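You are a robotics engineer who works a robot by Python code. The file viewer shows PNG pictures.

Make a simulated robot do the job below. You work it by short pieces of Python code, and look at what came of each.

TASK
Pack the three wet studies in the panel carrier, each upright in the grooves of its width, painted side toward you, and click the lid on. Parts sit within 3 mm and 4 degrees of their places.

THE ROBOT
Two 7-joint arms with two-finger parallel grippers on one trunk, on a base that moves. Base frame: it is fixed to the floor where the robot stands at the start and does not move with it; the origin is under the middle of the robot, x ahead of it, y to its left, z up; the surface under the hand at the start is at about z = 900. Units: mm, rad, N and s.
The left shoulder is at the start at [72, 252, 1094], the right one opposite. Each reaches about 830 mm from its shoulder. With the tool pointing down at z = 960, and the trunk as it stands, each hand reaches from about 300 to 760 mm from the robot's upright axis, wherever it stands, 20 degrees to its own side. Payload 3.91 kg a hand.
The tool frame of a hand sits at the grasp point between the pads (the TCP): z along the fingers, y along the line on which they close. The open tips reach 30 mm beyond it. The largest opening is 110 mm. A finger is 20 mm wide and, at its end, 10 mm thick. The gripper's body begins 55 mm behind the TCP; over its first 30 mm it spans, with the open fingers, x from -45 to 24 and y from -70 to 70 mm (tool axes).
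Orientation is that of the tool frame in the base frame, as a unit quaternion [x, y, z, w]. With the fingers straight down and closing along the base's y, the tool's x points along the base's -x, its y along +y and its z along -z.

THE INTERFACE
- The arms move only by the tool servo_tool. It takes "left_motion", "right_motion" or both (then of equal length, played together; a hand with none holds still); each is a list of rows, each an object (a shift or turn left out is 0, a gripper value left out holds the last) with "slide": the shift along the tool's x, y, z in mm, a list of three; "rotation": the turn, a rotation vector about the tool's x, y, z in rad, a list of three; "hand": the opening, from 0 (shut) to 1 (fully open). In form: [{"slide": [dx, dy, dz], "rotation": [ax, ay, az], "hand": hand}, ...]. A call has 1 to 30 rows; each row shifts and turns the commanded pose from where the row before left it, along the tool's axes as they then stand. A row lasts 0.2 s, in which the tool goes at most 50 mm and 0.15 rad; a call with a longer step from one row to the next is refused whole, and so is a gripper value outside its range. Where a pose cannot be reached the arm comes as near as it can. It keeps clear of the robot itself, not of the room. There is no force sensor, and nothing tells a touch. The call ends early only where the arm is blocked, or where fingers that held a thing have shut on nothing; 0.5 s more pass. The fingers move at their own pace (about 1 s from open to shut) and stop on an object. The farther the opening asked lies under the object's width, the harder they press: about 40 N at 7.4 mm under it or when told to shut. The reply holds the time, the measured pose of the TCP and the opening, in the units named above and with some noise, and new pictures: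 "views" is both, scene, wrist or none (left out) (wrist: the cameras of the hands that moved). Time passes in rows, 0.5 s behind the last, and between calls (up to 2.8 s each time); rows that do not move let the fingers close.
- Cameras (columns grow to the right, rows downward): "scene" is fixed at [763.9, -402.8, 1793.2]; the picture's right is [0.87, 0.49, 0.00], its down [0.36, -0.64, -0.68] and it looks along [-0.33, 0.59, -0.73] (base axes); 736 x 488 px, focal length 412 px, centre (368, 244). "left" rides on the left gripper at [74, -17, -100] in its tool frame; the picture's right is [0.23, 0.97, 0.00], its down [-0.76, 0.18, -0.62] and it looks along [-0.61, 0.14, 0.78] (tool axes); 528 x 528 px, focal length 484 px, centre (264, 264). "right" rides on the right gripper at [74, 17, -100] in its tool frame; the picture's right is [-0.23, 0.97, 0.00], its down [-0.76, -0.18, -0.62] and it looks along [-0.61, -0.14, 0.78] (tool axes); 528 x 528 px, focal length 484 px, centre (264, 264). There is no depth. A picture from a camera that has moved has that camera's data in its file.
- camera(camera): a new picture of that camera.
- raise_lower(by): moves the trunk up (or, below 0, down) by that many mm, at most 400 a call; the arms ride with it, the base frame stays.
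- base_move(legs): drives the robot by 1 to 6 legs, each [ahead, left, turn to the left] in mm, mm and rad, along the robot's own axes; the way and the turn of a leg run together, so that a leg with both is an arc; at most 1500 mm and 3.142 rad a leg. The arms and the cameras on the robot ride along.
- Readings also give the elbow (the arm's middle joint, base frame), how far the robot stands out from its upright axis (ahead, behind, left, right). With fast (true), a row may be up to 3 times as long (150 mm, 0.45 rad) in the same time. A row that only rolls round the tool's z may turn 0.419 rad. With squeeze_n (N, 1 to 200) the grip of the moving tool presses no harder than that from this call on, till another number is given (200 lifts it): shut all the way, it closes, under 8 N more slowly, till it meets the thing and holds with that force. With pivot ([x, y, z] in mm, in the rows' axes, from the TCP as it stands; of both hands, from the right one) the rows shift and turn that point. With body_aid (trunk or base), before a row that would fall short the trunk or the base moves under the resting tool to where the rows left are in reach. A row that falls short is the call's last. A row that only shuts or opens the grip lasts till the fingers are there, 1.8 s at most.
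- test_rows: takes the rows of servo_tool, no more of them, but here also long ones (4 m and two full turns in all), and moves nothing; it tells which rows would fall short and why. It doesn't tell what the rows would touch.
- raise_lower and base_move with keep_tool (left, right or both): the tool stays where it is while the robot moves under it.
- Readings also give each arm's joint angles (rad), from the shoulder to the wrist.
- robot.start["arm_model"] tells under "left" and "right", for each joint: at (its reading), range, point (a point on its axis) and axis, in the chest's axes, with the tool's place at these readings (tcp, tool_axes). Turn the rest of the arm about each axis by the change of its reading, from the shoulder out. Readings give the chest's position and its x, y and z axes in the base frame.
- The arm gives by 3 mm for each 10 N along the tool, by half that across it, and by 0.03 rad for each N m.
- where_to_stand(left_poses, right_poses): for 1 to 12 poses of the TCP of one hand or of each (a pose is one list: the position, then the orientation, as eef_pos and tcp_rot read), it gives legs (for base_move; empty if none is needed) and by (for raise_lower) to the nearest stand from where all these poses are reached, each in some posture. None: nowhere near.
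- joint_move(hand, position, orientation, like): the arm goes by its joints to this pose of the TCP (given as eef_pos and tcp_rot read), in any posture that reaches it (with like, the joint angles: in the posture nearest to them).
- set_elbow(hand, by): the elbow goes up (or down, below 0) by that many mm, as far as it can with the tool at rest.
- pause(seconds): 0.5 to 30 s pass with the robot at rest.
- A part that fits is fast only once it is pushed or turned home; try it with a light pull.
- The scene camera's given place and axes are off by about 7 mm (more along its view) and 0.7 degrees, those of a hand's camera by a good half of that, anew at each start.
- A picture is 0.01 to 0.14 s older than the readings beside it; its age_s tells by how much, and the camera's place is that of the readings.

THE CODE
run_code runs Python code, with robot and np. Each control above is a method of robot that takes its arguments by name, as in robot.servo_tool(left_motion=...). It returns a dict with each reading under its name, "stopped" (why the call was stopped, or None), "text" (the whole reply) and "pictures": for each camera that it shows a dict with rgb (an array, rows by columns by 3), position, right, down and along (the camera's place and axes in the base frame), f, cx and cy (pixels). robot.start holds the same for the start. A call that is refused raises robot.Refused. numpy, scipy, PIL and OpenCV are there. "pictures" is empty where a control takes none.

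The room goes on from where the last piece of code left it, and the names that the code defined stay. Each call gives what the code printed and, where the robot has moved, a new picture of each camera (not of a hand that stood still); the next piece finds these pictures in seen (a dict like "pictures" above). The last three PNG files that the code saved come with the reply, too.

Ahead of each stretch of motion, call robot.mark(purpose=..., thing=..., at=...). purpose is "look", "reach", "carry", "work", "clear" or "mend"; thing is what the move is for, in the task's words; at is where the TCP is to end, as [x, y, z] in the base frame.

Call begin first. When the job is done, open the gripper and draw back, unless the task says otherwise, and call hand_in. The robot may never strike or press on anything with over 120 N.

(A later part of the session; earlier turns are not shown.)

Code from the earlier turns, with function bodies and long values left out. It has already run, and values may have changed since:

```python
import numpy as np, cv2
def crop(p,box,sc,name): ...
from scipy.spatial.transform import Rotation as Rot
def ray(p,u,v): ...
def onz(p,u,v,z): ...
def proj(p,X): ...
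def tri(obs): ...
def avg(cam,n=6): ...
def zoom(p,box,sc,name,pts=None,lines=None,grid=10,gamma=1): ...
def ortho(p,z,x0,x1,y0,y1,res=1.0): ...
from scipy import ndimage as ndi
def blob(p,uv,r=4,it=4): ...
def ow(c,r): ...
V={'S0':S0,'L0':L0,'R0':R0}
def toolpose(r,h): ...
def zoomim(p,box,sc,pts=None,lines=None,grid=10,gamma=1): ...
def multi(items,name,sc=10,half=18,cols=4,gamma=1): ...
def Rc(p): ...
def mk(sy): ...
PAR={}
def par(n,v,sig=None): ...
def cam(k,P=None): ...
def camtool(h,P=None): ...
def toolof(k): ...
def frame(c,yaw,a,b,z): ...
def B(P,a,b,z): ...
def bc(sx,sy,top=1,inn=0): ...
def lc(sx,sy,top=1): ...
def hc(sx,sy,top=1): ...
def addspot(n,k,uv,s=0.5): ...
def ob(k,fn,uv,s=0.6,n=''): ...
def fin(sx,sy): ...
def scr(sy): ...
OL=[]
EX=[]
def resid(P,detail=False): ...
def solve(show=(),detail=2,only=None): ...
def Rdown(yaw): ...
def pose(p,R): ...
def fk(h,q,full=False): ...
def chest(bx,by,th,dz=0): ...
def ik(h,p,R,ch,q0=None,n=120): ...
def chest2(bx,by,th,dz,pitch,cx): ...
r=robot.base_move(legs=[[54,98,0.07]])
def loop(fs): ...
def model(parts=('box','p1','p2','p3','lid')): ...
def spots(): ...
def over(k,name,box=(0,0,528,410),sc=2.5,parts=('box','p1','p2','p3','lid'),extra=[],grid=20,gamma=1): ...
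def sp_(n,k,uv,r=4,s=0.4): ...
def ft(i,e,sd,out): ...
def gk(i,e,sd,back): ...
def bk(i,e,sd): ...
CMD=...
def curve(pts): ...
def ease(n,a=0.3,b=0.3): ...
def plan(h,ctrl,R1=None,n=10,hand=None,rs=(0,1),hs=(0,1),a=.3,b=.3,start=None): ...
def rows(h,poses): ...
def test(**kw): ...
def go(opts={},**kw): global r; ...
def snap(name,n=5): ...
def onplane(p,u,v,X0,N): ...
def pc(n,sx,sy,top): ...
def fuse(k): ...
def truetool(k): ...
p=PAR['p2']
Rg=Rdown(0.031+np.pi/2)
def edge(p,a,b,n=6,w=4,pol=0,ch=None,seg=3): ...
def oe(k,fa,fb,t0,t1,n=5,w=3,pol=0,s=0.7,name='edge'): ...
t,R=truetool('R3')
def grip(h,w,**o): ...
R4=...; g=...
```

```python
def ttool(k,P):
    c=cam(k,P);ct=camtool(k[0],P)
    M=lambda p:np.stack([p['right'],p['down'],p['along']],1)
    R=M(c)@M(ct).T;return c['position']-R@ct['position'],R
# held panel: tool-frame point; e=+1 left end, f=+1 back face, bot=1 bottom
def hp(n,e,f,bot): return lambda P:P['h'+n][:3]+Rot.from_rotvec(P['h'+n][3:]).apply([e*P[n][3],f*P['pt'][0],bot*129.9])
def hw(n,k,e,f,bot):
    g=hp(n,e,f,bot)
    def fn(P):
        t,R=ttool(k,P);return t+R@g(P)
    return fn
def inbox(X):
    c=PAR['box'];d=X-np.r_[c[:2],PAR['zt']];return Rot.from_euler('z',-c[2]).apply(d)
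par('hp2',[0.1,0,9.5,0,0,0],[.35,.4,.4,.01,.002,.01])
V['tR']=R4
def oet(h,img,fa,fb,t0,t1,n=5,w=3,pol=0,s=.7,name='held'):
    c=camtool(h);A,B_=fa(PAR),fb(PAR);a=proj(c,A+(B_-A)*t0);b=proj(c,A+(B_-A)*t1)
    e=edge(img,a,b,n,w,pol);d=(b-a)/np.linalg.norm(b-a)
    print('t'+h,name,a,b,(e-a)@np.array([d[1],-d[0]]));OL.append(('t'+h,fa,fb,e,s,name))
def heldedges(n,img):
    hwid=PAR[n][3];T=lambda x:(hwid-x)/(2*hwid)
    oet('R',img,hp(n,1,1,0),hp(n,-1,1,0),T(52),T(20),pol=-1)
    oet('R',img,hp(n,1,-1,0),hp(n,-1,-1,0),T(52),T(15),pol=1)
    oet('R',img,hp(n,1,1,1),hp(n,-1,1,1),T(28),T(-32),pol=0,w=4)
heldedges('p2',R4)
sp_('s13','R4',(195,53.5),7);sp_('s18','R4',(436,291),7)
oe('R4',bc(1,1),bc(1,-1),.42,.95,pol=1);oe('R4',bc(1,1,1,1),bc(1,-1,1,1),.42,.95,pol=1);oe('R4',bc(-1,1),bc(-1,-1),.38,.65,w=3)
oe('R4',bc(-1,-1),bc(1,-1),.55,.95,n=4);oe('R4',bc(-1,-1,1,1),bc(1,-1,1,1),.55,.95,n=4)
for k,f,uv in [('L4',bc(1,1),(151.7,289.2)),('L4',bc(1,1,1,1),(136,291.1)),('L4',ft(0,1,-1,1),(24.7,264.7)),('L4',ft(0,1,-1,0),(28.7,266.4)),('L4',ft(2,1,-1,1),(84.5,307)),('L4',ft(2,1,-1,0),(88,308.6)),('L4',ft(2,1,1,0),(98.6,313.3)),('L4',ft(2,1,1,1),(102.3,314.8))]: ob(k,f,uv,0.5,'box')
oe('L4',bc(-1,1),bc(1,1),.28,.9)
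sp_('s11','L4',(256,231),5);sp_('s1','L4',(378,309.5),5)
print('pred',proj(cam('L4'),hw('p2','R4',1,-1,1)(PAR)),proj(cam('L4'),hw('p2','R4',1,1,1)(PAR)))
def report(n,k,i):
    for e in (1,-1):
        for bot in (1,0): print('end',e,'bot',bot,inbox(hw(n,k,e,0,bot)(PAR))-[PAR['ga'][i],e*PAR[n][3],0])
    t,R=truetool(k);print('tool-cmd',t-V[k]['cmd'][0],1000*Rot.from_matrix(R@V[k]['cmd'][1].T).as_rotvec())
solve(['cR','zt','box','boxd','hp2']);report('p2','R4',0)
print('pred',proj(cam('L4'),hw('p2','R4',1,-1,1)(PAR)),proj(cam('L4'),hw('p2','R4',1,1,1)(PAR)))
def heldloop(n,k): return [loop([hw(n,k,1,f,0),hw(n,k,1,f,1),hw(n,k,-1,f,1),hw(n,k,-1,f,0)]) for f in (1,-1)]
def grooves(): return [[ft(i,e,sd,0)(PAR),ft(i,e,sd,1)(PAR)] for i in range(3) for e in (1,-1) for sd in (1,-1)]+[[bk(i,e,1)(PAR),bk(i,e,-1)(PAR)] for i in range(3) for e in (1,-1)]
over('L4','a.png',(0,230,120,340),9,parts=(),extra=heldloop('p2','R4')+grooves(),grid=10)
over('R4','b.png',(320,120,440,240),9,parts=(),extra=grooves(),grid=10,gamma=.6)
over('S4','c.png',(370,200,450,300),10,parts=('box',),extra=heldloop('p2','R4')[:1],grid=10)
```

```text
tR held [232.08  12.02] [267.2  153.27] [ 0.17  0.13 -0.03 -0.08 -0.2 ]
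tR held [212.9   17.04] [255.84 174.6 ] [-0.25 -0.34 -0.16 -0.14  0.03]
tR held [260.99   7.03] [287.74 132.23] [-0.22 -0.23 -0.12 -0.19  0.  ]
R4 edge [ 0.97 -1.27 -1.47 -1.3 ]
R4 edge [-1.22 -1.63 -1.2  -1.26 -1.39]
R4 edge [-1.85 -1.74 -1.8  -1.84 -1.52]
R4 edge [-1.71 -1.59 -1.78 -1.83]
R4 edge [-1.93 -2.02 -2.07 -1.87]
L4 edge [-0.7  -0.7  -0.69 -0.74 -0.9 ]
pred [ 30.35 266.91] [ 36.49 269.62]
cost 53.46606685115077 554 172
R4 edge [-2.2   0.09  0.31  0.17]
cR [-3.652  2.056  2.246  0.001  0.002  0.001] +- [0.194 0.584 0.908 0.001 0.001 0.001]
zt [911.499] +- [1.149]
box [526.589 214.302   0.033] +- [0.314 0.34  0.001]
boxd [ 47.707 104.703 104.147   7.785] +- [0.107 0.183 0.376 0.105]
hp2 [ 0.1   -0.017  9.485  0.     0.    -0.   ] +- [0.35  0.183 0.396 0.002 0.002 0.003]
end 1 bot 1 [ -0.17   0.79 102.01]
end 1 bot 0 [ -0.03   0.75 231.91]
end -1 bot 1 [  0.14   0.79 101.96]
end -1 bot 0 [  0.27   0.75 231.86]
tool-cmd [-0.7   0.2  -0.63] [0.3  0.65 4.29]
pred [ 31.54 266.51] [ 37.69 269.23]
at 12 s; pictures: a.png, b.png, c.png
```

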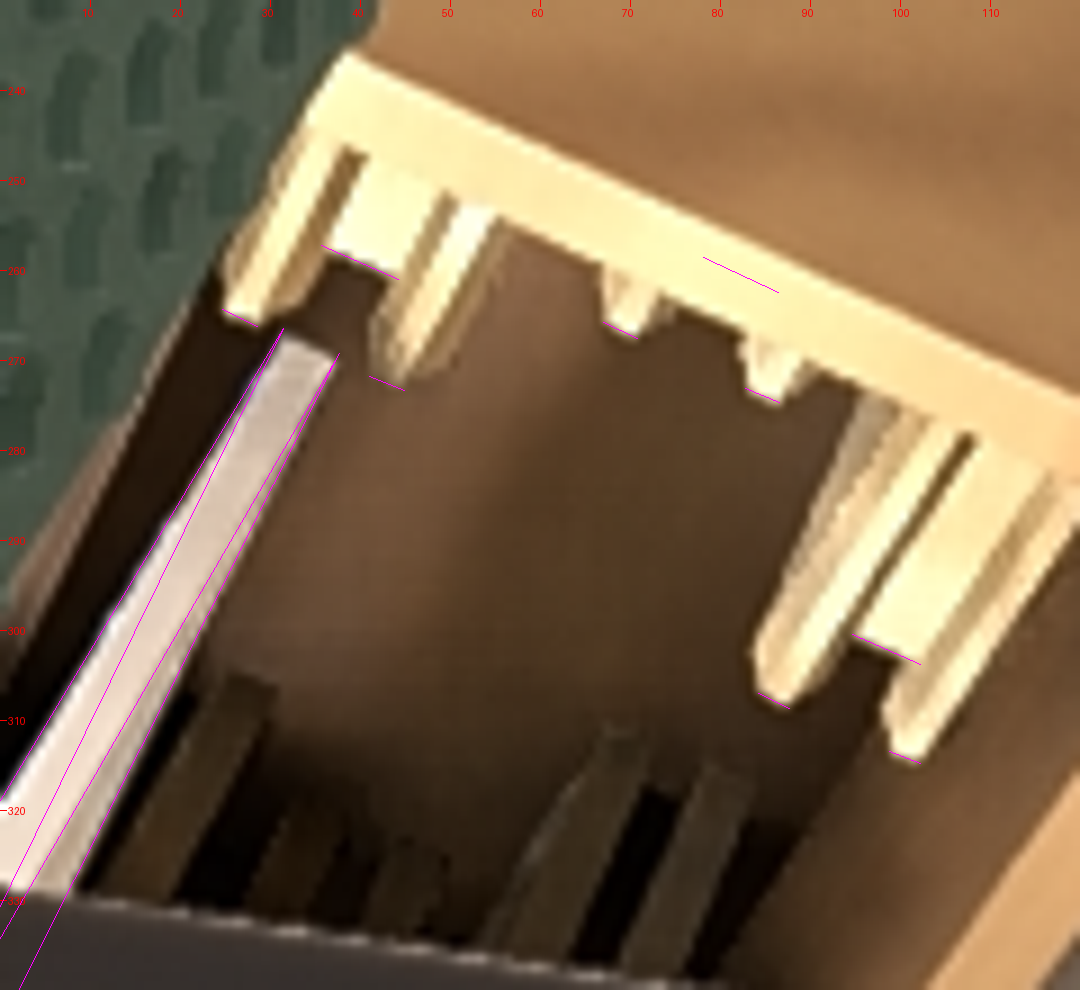

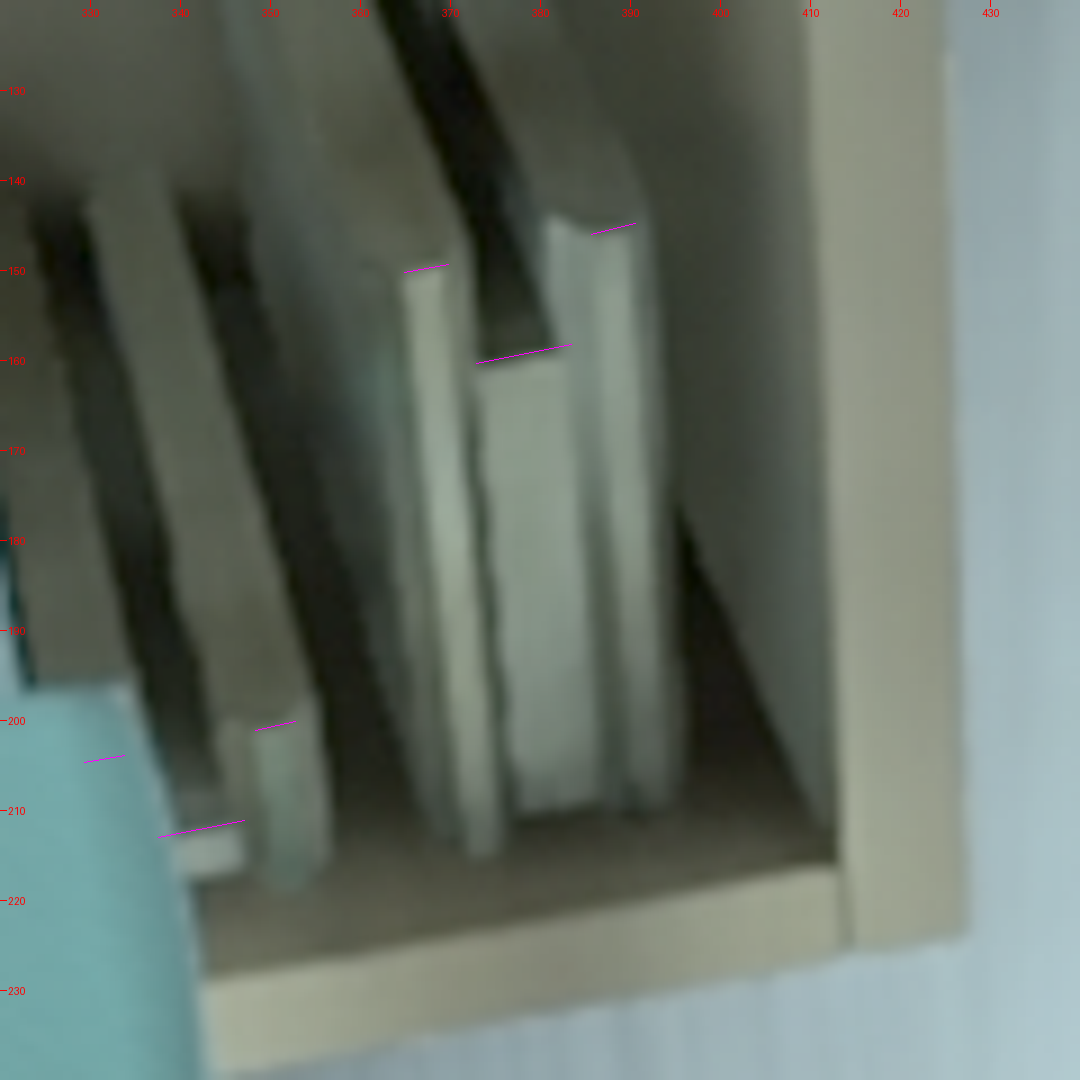

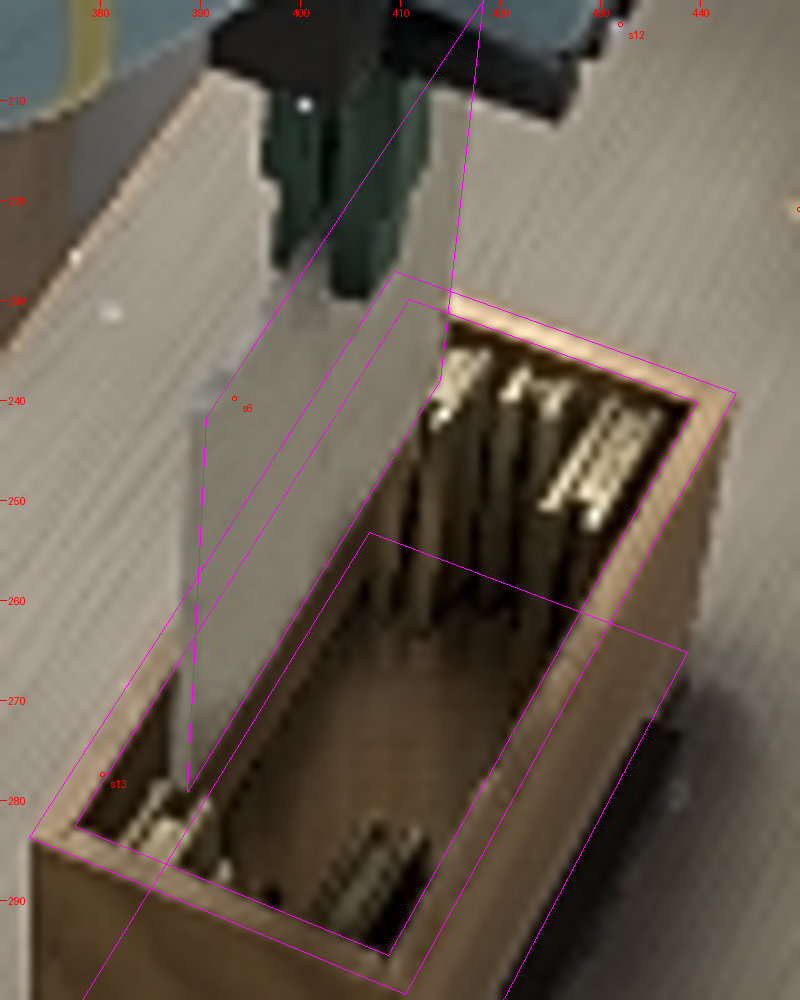

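```python
g,Rr=CMD['right'];Rz=lambda a:Rot.from_euler('z',a).as_matrix()
t1=g+[0,-0.5,-22]
go(right=plan('right',[g+[0,-0.5,-2],t1],Rz(-0.002)@Rr,n=5,a=.4,b=.2,rs=(0,.3)))
R5=snap('R5');fuse('R5');L5=snap('L5');fuse('L5')
over('L5','a.png',(0,230,120,340),7,parts=(),extra=heldloop('p2','R5')+grooves(),grid=10)
over('R5','b.png',parts=('box',),extra=heldloop('p2','R5')+grooves(),sc=2)
```

```text
t 13.1 stopped: None chest [104.6, 104.3, 1104.4]
right cmd [ 503.62  213.47 1131.5 ] meas-cmd [-0.12 -0.77 -0.2 ] rot mrad [-0.   -0.    5.99] | fk [-0.51 -0.86  0.26] [0.43 1.35 5.46] w 2.8 q [2.723, -0.061, -1.71, 1.218, -0.925, 1.634, -0.281]
R5 camtool-cmd [-0.46  0.81 -0.71] [3.11 1.44 5.87]
L5 camtool-cmd [ 0.59  0.02 -0.76] [ 0.73 -0.52  2.15]
at 13 s; pictures: scene, right, a.png, b.png
```

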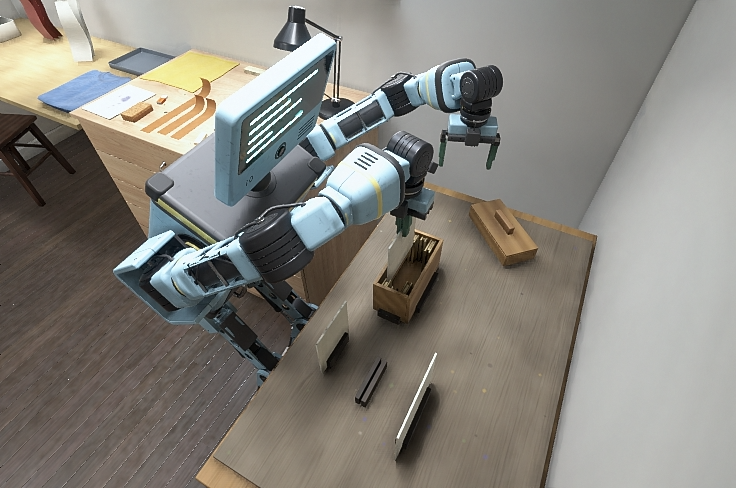

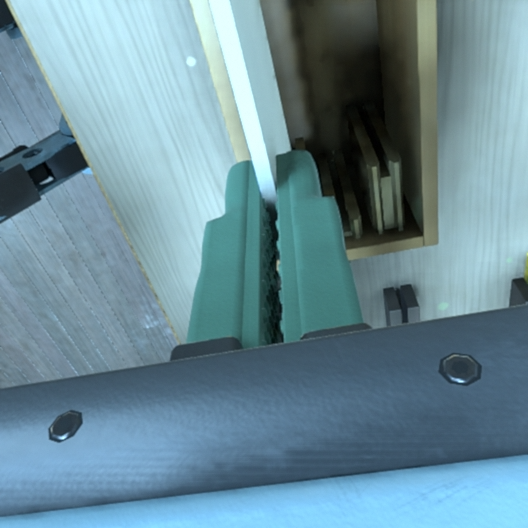

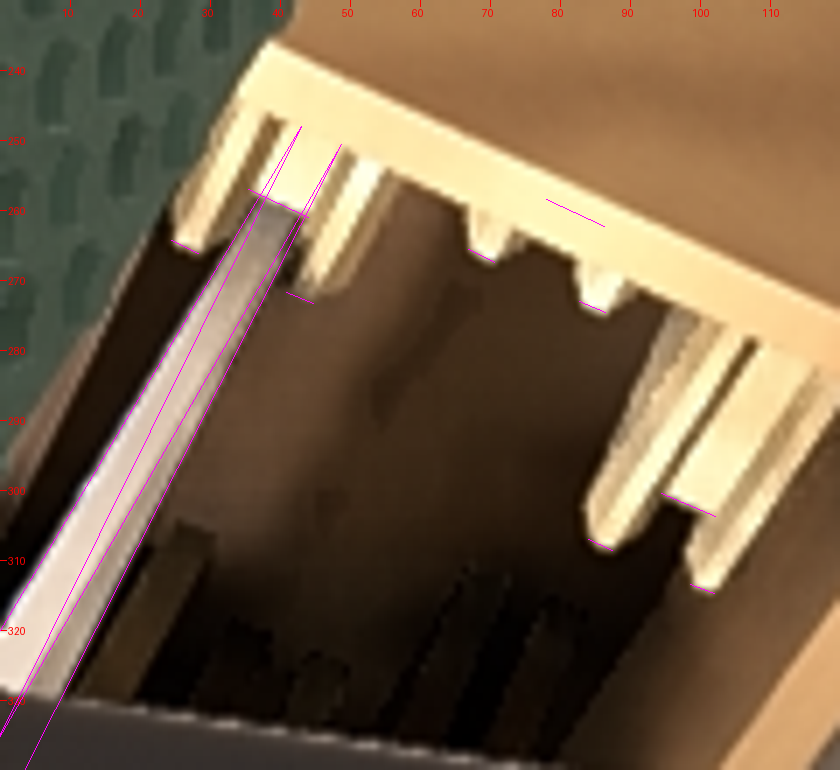

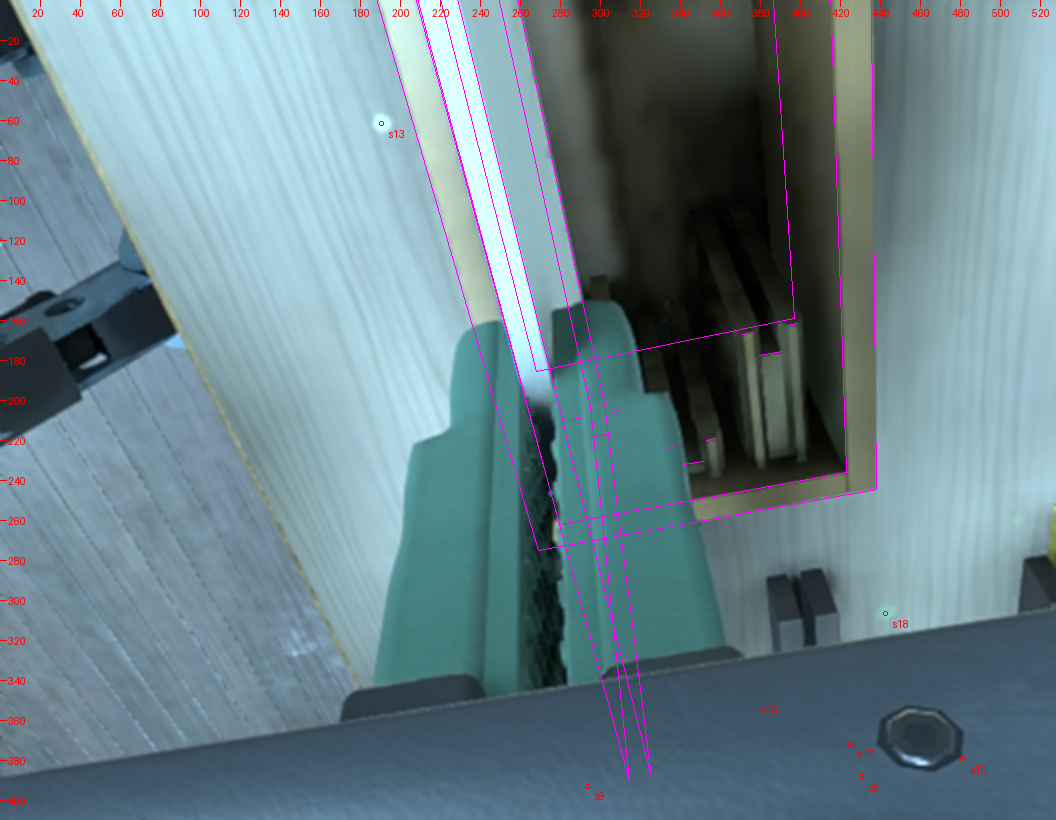

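```python
g,Rr=CMD['right']
go(right=plan('right',[g+[0,0,-72.5]],n=8,a=.2,b=.5))
R6=snap('R6');fuse('R6');L6=snap('L6');fuse('L6')
over('L6','a.png',(0,230,120,340),7,parts=(),extra=heldloop('p2','R6')+grooves(),grid=10)
over('R6','b.png',parts=('box',),extra=heldloop('p2','R6')+grooves(),sc=2.5)
report('p2','R6',0)
```

```text
t 15.0 stopped: None chest [104.5, 104.4, 1104.9]
right cmd [ 503.62  213.47 1059.  ] meas-cmd [-2.22  0.03 -0.3 ] rot mrad [-0.   -0.    5.99] | fk [-0.37  0.75  0.41] [2.15 2.62 4.53] w 2.8 q [2.639, -0.04, -1.782, 1.363, -0.988, 1.48, -0.218]
R6 camtool-cmd [-1.5   1.35  0.25] [2.56 2.76 5.7 ]
L6 camtool-cmd [ 0.58  0.12 -0.86] [ 0.7  -0.41  2.16]
end 1 bot 1 [-0.92  1.    8.36]
end 1 bot 0 [ -0.64   0.79 138.26]
end -1 bot 1 [-0.75  1.    8.12]
end -1 bot 0 [ -0.47   0.79 138.02]
tool-cmd [-1.36  0.71  0.12] [1.57 1.8  5.41]
at 15 s; pictures: scene, right, a.png, b.png
```

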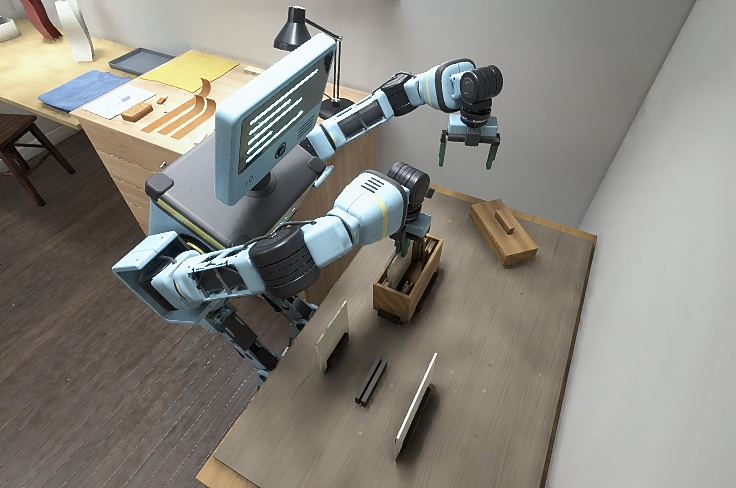

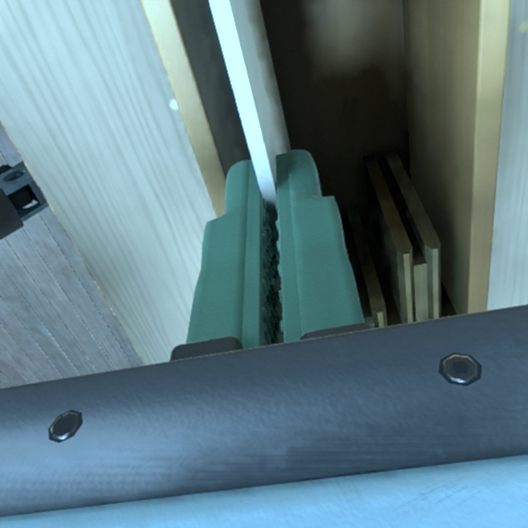

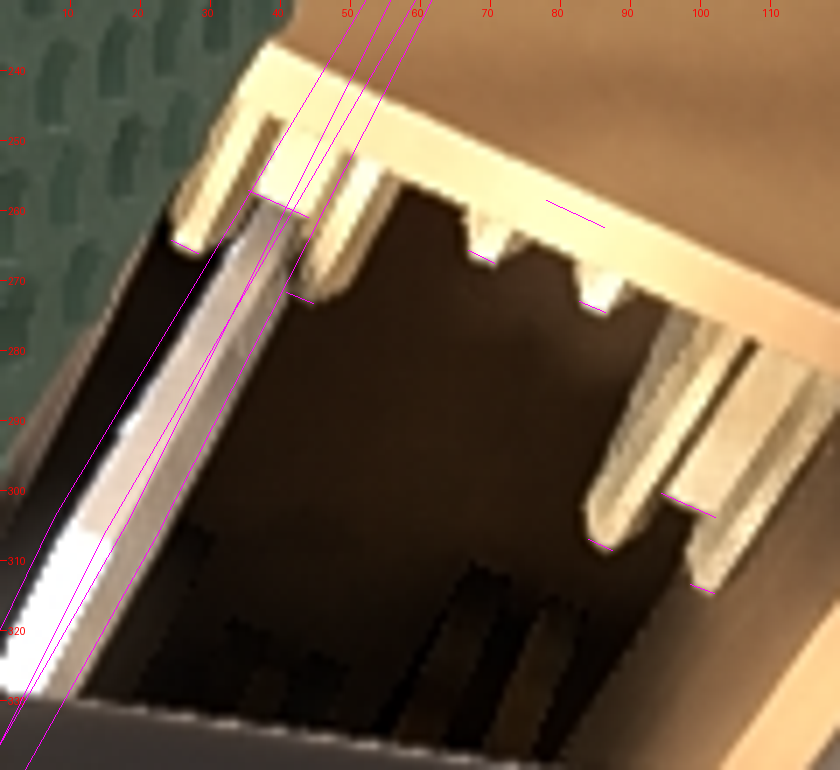

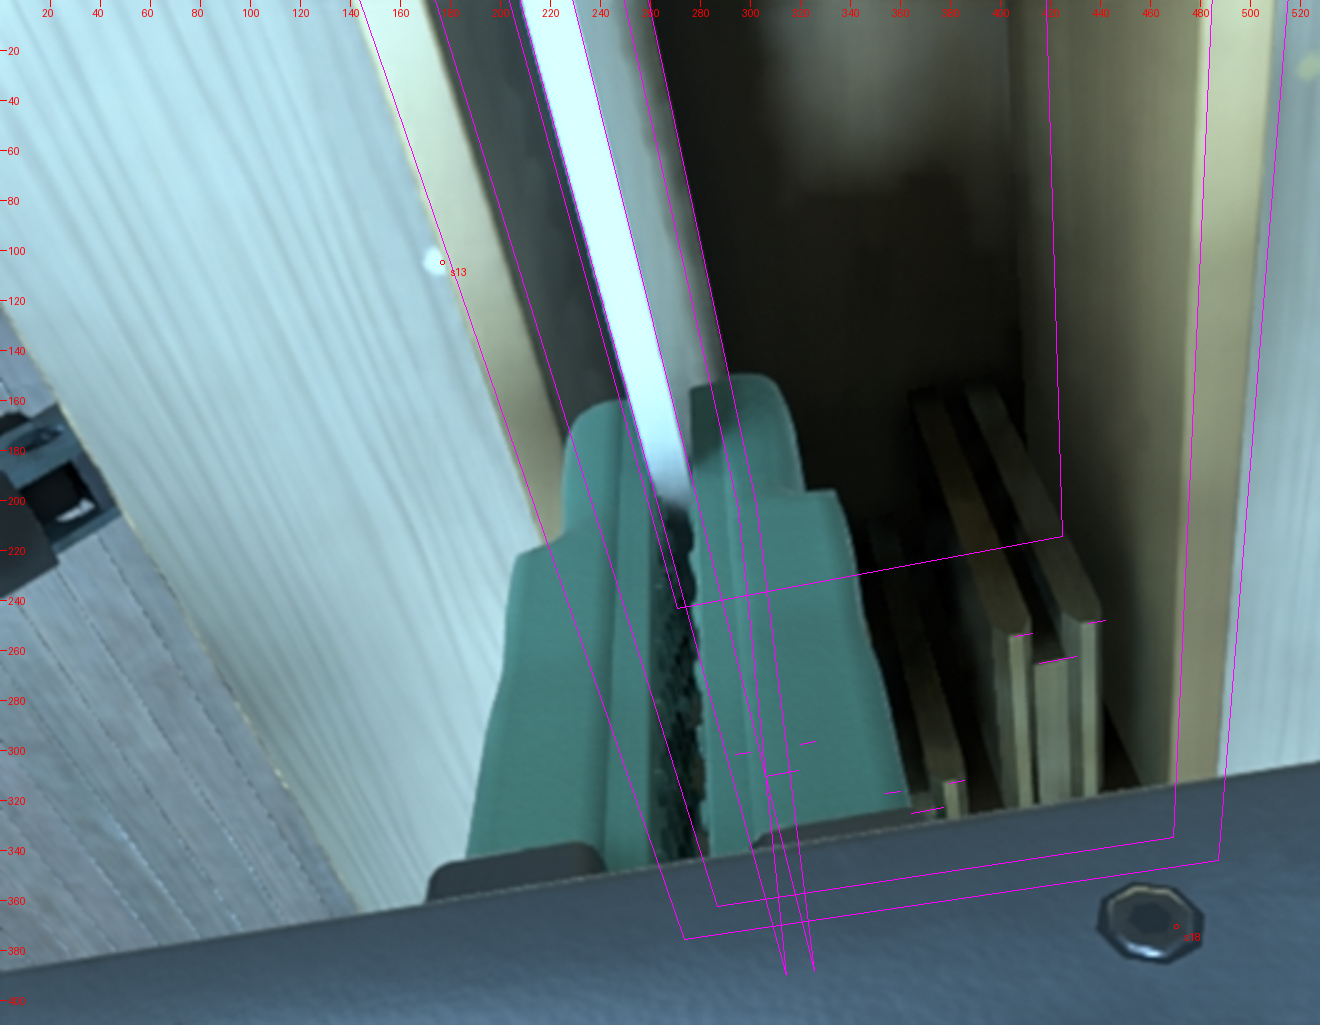

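```python
g,Rr=CMD['right']
robot.mark(purpose='clear',thing='middle-sized wet study (blue)',at=(g+[0,0,50]).tolist())
grip('right',0.15)
p=PAR['p3'];w=np.array([p[0]-2,-18,1150.])
robot.mark(purpose='reach',thing='widest wet study (yellow)',at=[float(p[0]),float(p[1]),1051])
go(right=plan('right',[g+[0,0,50],g+[0,0,100],w+[-20,60,15],w],Rdown(0.033+np.pi/2),n=13,hand=0.42,hs=(.2,.8),a=.3,b=.3))
R7=snap('R7');fuse('R7');over('R7','a.png',parts=('p3',))
c=cam('R7');multi([(R7,*proj(c,pc('p3',0,1,1)(PAR))),(R7,*proj(c,pc('p3',0,-1,1)(PAR)))],'b.png',sc=14,half=15,cols=2,gamma=2)
```

```text
t 15.5 stopped: None chest [104.4, 104.3, 1104.9]
right cmd [ 503.62  213.47 1059.  ] meas-cmd [-2.22 -0.07 -0.4 ] rot mrad [-0.   -0.    5.99] | fk [-0.11  0.58  0.41] [1.78 0.62 4.71] w 16.9 q [2.639, -0.04, -1.782, 1.363, -0.99, 1.48, -0.218]
t 18.6 stopped: None chest [104.6, 104.3, 1104.2]
right cmd [ 683.7  -18.  1150. ] meas-cmd [-1.6 -0.4  0.7] rot mrad [4.22 1.48 0.94] | fk [-1.63 -1.16  0.26] [1.86 1.   2.35] w 44.9 q [2.623, 0.239, -1.84, 0.833, -1.1, 1.815, -0.955]
R7 camtool-cmd [-2.92 -1.39  0.2 ] [5.52 0.48 1.09]
at 19 s; pictures: scene, right, a.png, b.png
```

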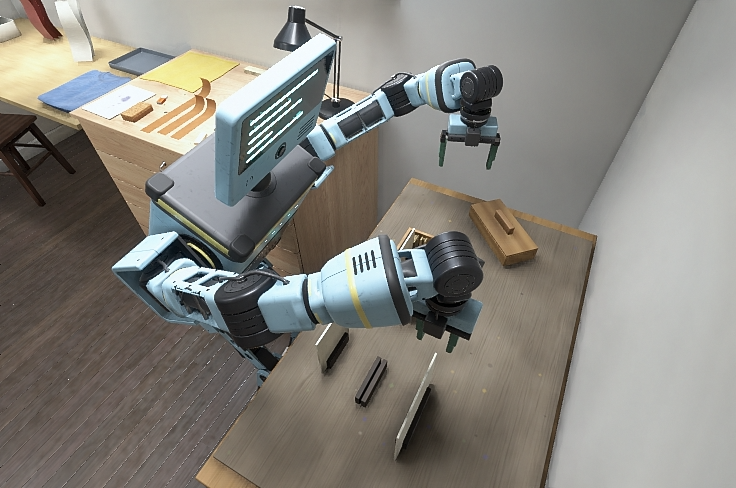

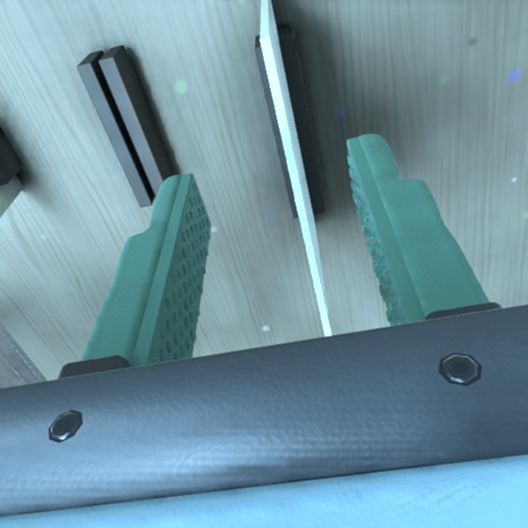

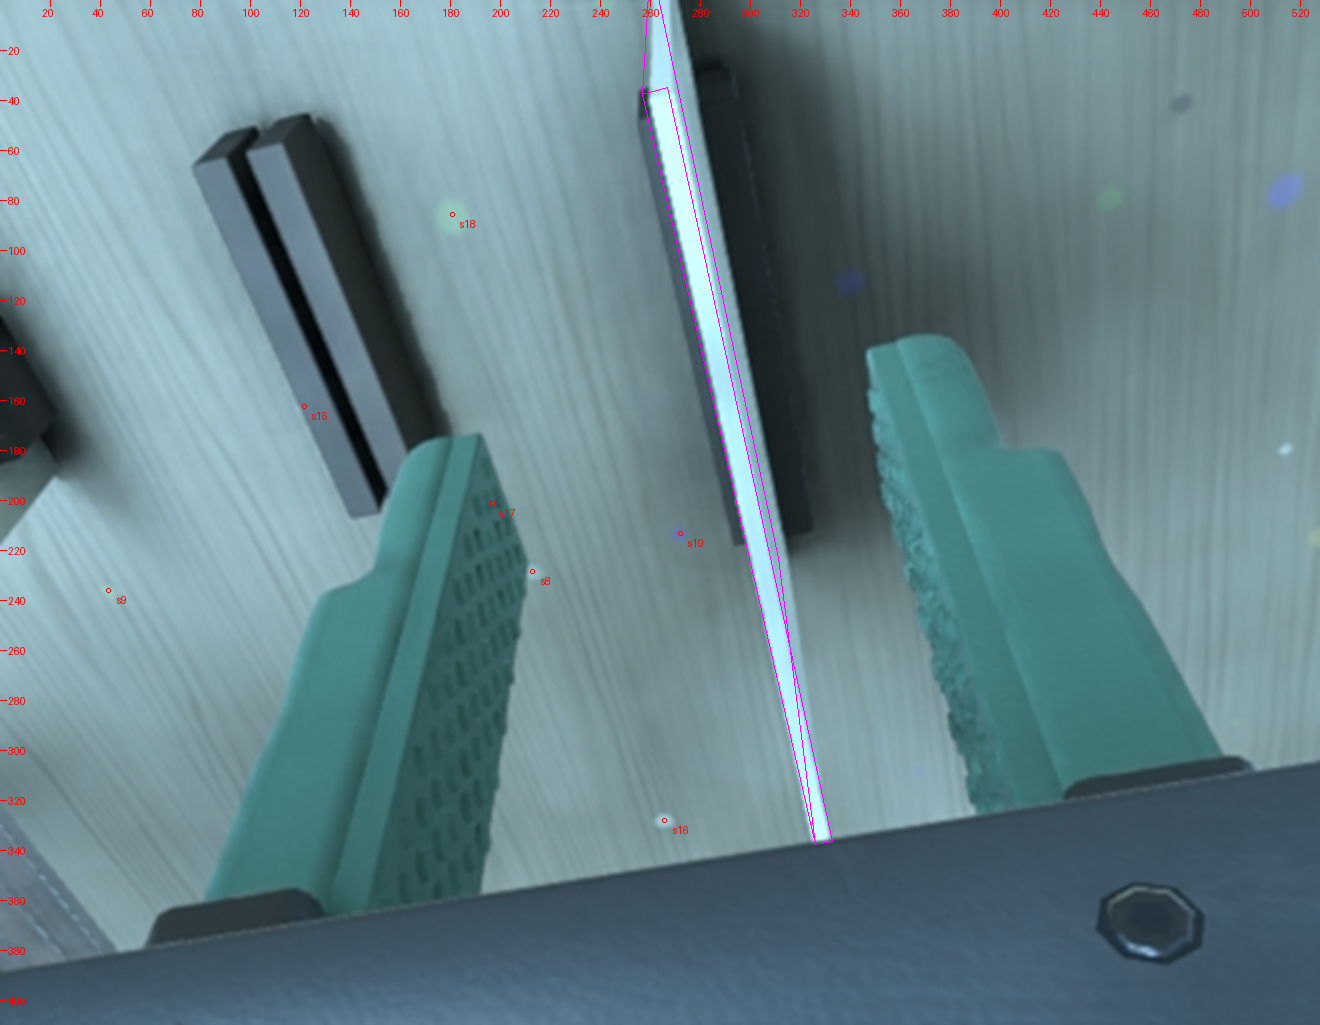

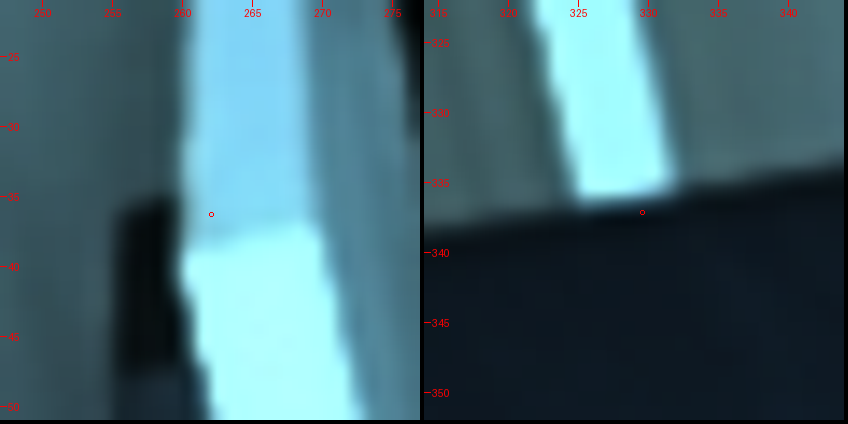

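```python
ob('R7',pc('p3',-1,1,1),(259.6,38.8),.5,'pan');ob('R7',pc('p3',1,1,1),(269.6,36.6),.5,'pan')
oe('R7',pc('p3',-1,1,1),pc('p3',-1,-1,1),.1,.95,pol=1);oe('R7',pc('p3',1,1,1),pc('p3',1,-1,1),.1,.9,pol=-1)
for n,uv,rr in [('s18',(180.5,86.5),10),('s16',(265.5,328.5),6),('s10',(271.5,213.5),6),('s9',(44,236.5),5)]: sp_(n,'R7',uv,rr)
ob('R7',pc('p1',1,-1,0),(23,190.3),.7,'pan')
EX.append(lambda P:np.array([(P['p3'][4]-P['p2'][4])/.2,(P['p1'][4]-P['p2'][4])/.2,(P['p3'][3]-90)/.15,(P['p2'][3]-75)/.15,(P['p1'][3]-60)/.15]))
solve(['cR','zt','box','p3','p1','lean'])
t,R=truetool('R7');print(t-CMD['right'][0],1000*Rot.from_matrix(R@CMD['right'][1].T).as_rotvec())
OFF=np.array([-0.9,-0.2,-0.2]);YO=0.0035
p=PAR['p3'];g=np.array([p[0],p[1],PAR['zt'][0]+p[4]+9.5])-OFF;Rg=Rdown(p[2]-YO+np.pi/2)
if np.abs(p[:2]-[686,-85.7]).max()<2:
    go(right=plan('right',[g+[0,0,50],g],Rg,n=8,hand=0.27,a=.3,b=.5,hs=(0,.8)))
    R8=snap('R8');fuse('R8');over('R8','a.png',parts=('p3',))
```

```text
R7 edge [ 1.43  1.01  0.07 -0.2  -1.05]
R7 edge [ 1.92  0.98  0.23 -0.41 -0.66]
cost 60.61528354622793 613 202
R7 pan [ 23.  190.3] [ 0.73 -1.88]
R4 edge [-2.2   0.1   0.33  0.19]
cR [-3.663  2.042  2.274  0.001  0.002  0.002] +- [0.187 0.578 0.882 0.001 0.001 0.001]
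zt [911.75] +- [1.113]
box [526.611 214.261   0.033] +- [0.303 0.333 0.001]
p3 [685.821 -85.667   0.031  90.054 129.404] +- [0.377 0.434 0.002 0.132 0.407]
p1 [465.024 -37.869   0.028  59.991 129.471] +- [0.349 0.363 0.002 0.101 0.399]
lean [-0.379  0.182  0.796] +- [0.272 0.311 0.506]
[-2.09 -0.68  0.31] [4.31 0.65 1.4 ]
t 20.6 stopped: None chest [104.5, 104.3, 1104.2]
right cmd [ 686.72  -85.47 1050.85] meas-cmd [ 0.28 -0.33 -0.25] rot mrad [-2.91  5.62  6.12] | fk [ 1.03 -0.75 -0.06] [-1.69  6.39  5.19] w 30.7 q [2.513, 0.482, -1.876, 1.133, -1.194, 1.641, -0.929]
R8 camtool-cmd [-0.15  1.56  0.48] [-0.47  6.43  7.54]
at 21 s; pictures: scene, right, a.png
```

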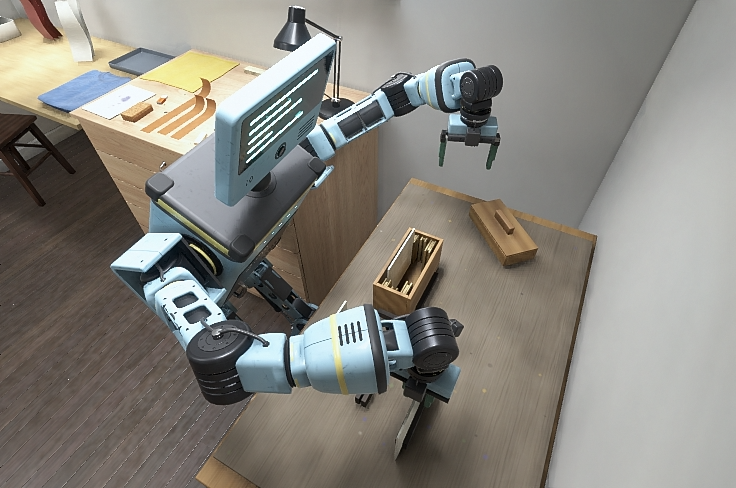

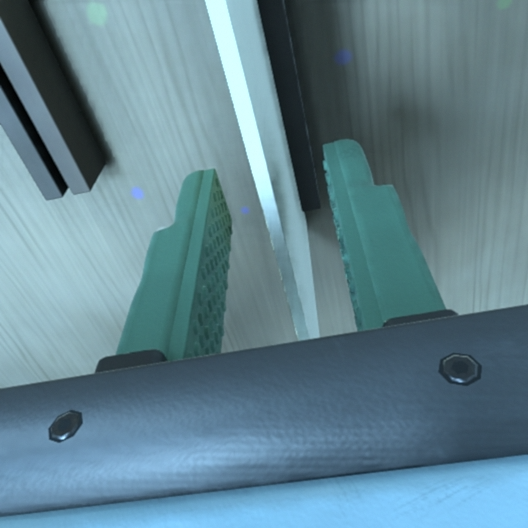

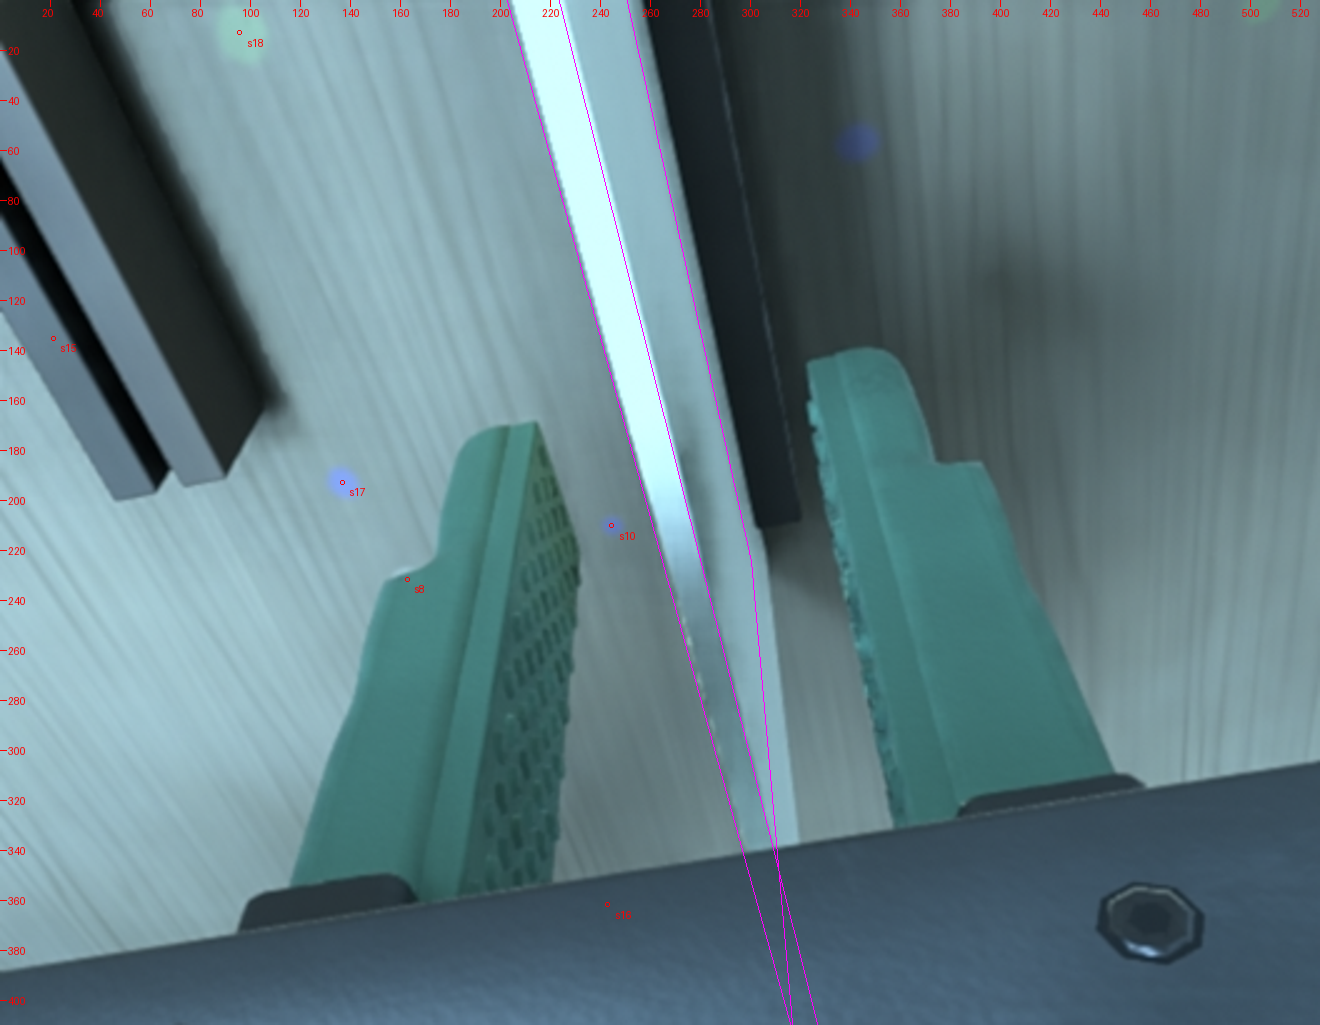

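```python
for n,k,uv,rr in [('s17','R8',(136.5,192.5),9),('s10','R8',(244.5,210),7),('s19','R8',(343,57),12),('s19','R7',(340,113),8)]: sp_(n,k,uv,rr)
oe('R8',pc('p3',-1,1,1),pc('p3',-1,-1,1),.2,.45,w=4,pol=1);oe('R8',pc('p3',1,1,1),pc('p3',1,-1,1),.2,.42,w=4,pol=-1)
oe('R8',pc('p3',1,-1,0),pc('p3',1,-1,1),.15,.65)
solve(['p3','lean'],only=['vR8','vR7','s19','s17','s10','p3','lean'])
def inhand(n,k):
    t,R=truetool(k);print(t-CMD['right'][0],1000*Rot.from_matrix(R@CMD['right'][1].T).as_rotvec())
    Q={(sy,top):R.T@(pc(n,0,sy,top)(PAR)-t) for sy in (1,-1) for top in (1,0)}
    for kk,v in Q.items(): print(kk,v)
    c=(Q[1,1]+Q[-1,1])/2;ry=(Q[1,0][0]-Q[1,1][0])/129.5
    par('h'+n,[c[0],0,c[2],0,ry,0],[.35,.4,.4,.01,.002,.01]);print(c,ry*1000)
inhand('p3','R8')
```

```text
R8 edge [1.62 1.54 1.38 1.26 1.5 ]
R8 edge [1.75 1.68 1.54 1.41 1.01]
R8 edge [-0.63 -0.53 -0.38 -0.18  0.09]
cost 63.273001771459214 642 26
R7 pan [ 23.  190.3] [ 0.7  -1.81]
R4 edge [-2.2   0.1   0.33  0.19]
p3 [685.912 -85.637   0.031  90.036 129.393] +- [0.169 0.198 0.001 0.122 0.193]
lean [-0.377  0.182  0.346] +- [0.156 0.217 0.36 ]
[0.19 0.24 0.03] [-1.57  6.36  6.75]
(1, 1) [89.67 -0.59  9.62]
(1, 0) [ 89.84   0.58 139.01]
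(-1, 1) [-90.4   -1.3    9.87]
(-1, 0) [-90.23  -0.13 139.26]
[-0.37 -0.95  9.75] 1.361178252824029
at 21 s; pictures: none, as the robot has not moved
```

```python
grip('right',0.0)
if 1<r['right_width']<6:
    g=CMD['right'][0]
    tgt=B(PAR,PAR['ga'][1],0,0)+[0.7,-0.1,0];tgt[2]=1154.0
    Rb=Rdown(PAR['box'][2]-0.0045+np.pi/2)
    ps=plan('right',[g+[0,0,55],g+[0,0,130],np.r_[tgt[:2],1195],tgt],Rb,n=19,a=.3,b=.4)
    tx=robot.test_rows(right_motion=rows('right',ps))['text'];print(tx)
    print(np.array([q[0] for q in ps]).round().tolist())
    if tx.startswith('every'):
        robot.mark(purpose='carry',thing='widest wet study (yellow) to the middle grooves of the panel carrier',at=[tgt[0],tgt[1],1059])
        go(right=ps)
        R9=snap('R9');fuse('R9');L9=snap('L9');fuse('L9');S9=snap('S9')
        over('R9','a.png',parts=('box',),extra=grooves());zoom(L9,(0,230,160,350),8,'b.png')
```

```text
t 21.4 stopped: None chest [104.6, 104.3, 1104.2]
right cmd [ 686.72  -85.47 1050.85] meas-cmd [ 0.28 -0.33 -0.35] rot mrad [-2.91  5.62  6.12] | fk [ 1.07 -0.75 -0.06] [-1.69  6.41  5.2 ] w 3.0 q [2.513, 0.482, -1.876, 1.133, -1.194, 1.641, -0.929]
every row is in reach
[[687.0, -85.0, 1054.0], [687.0, -85.0, 1064.0], [687.0, -85.0, 1080.0], [687.0, -85.0, 1103.0], [687.0, -85.0, 1132.0], [680.0, -73.0, 1162.0], [664.0, -42.0, 1175.0], [647.0, -10.0, 1181.0], [629.0, 22.0, 1185.0], [612.0, 55.0, 1187.0], [595.0, 88.0, 1189.0], [577.0, 120.0, 1189.0], [562.0, 148.0, 1187.0], [550.0, 172.0, 1184.0], [540.0, 191.0, 1179.0], [533.0, 204.0, 1172.0], [529.0, 212.0, 1163.0], [528.0, 214.0, 1156.0], [527.0, 214.0, 1154.0]]
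t 25.6 stopped: None chest [103.6, 105.2, 1105.0]
right cmd [ 527.46  214.17 1154.  ] meas-cmd [-0.26 -0.77  1.  ] rot mrad [-2.91  5.62  5.84] | fk [-0.24 -0.24  0.51] [-1.8   5.66  4.84] w 3.1 q [2.723, -0.113, -1.717, 1.033, -0.922, 1.716, -0.389]
R9 camtool-cmd [-1.21  0.8   0.94] [-0.7   5.56  7.16]
L9 camtool-cmd [ 0.59  0.02 -0.76] [ 0.79 -0.59  2.03]
at 26 s; pictures: scene, right, a.png, b.png
```

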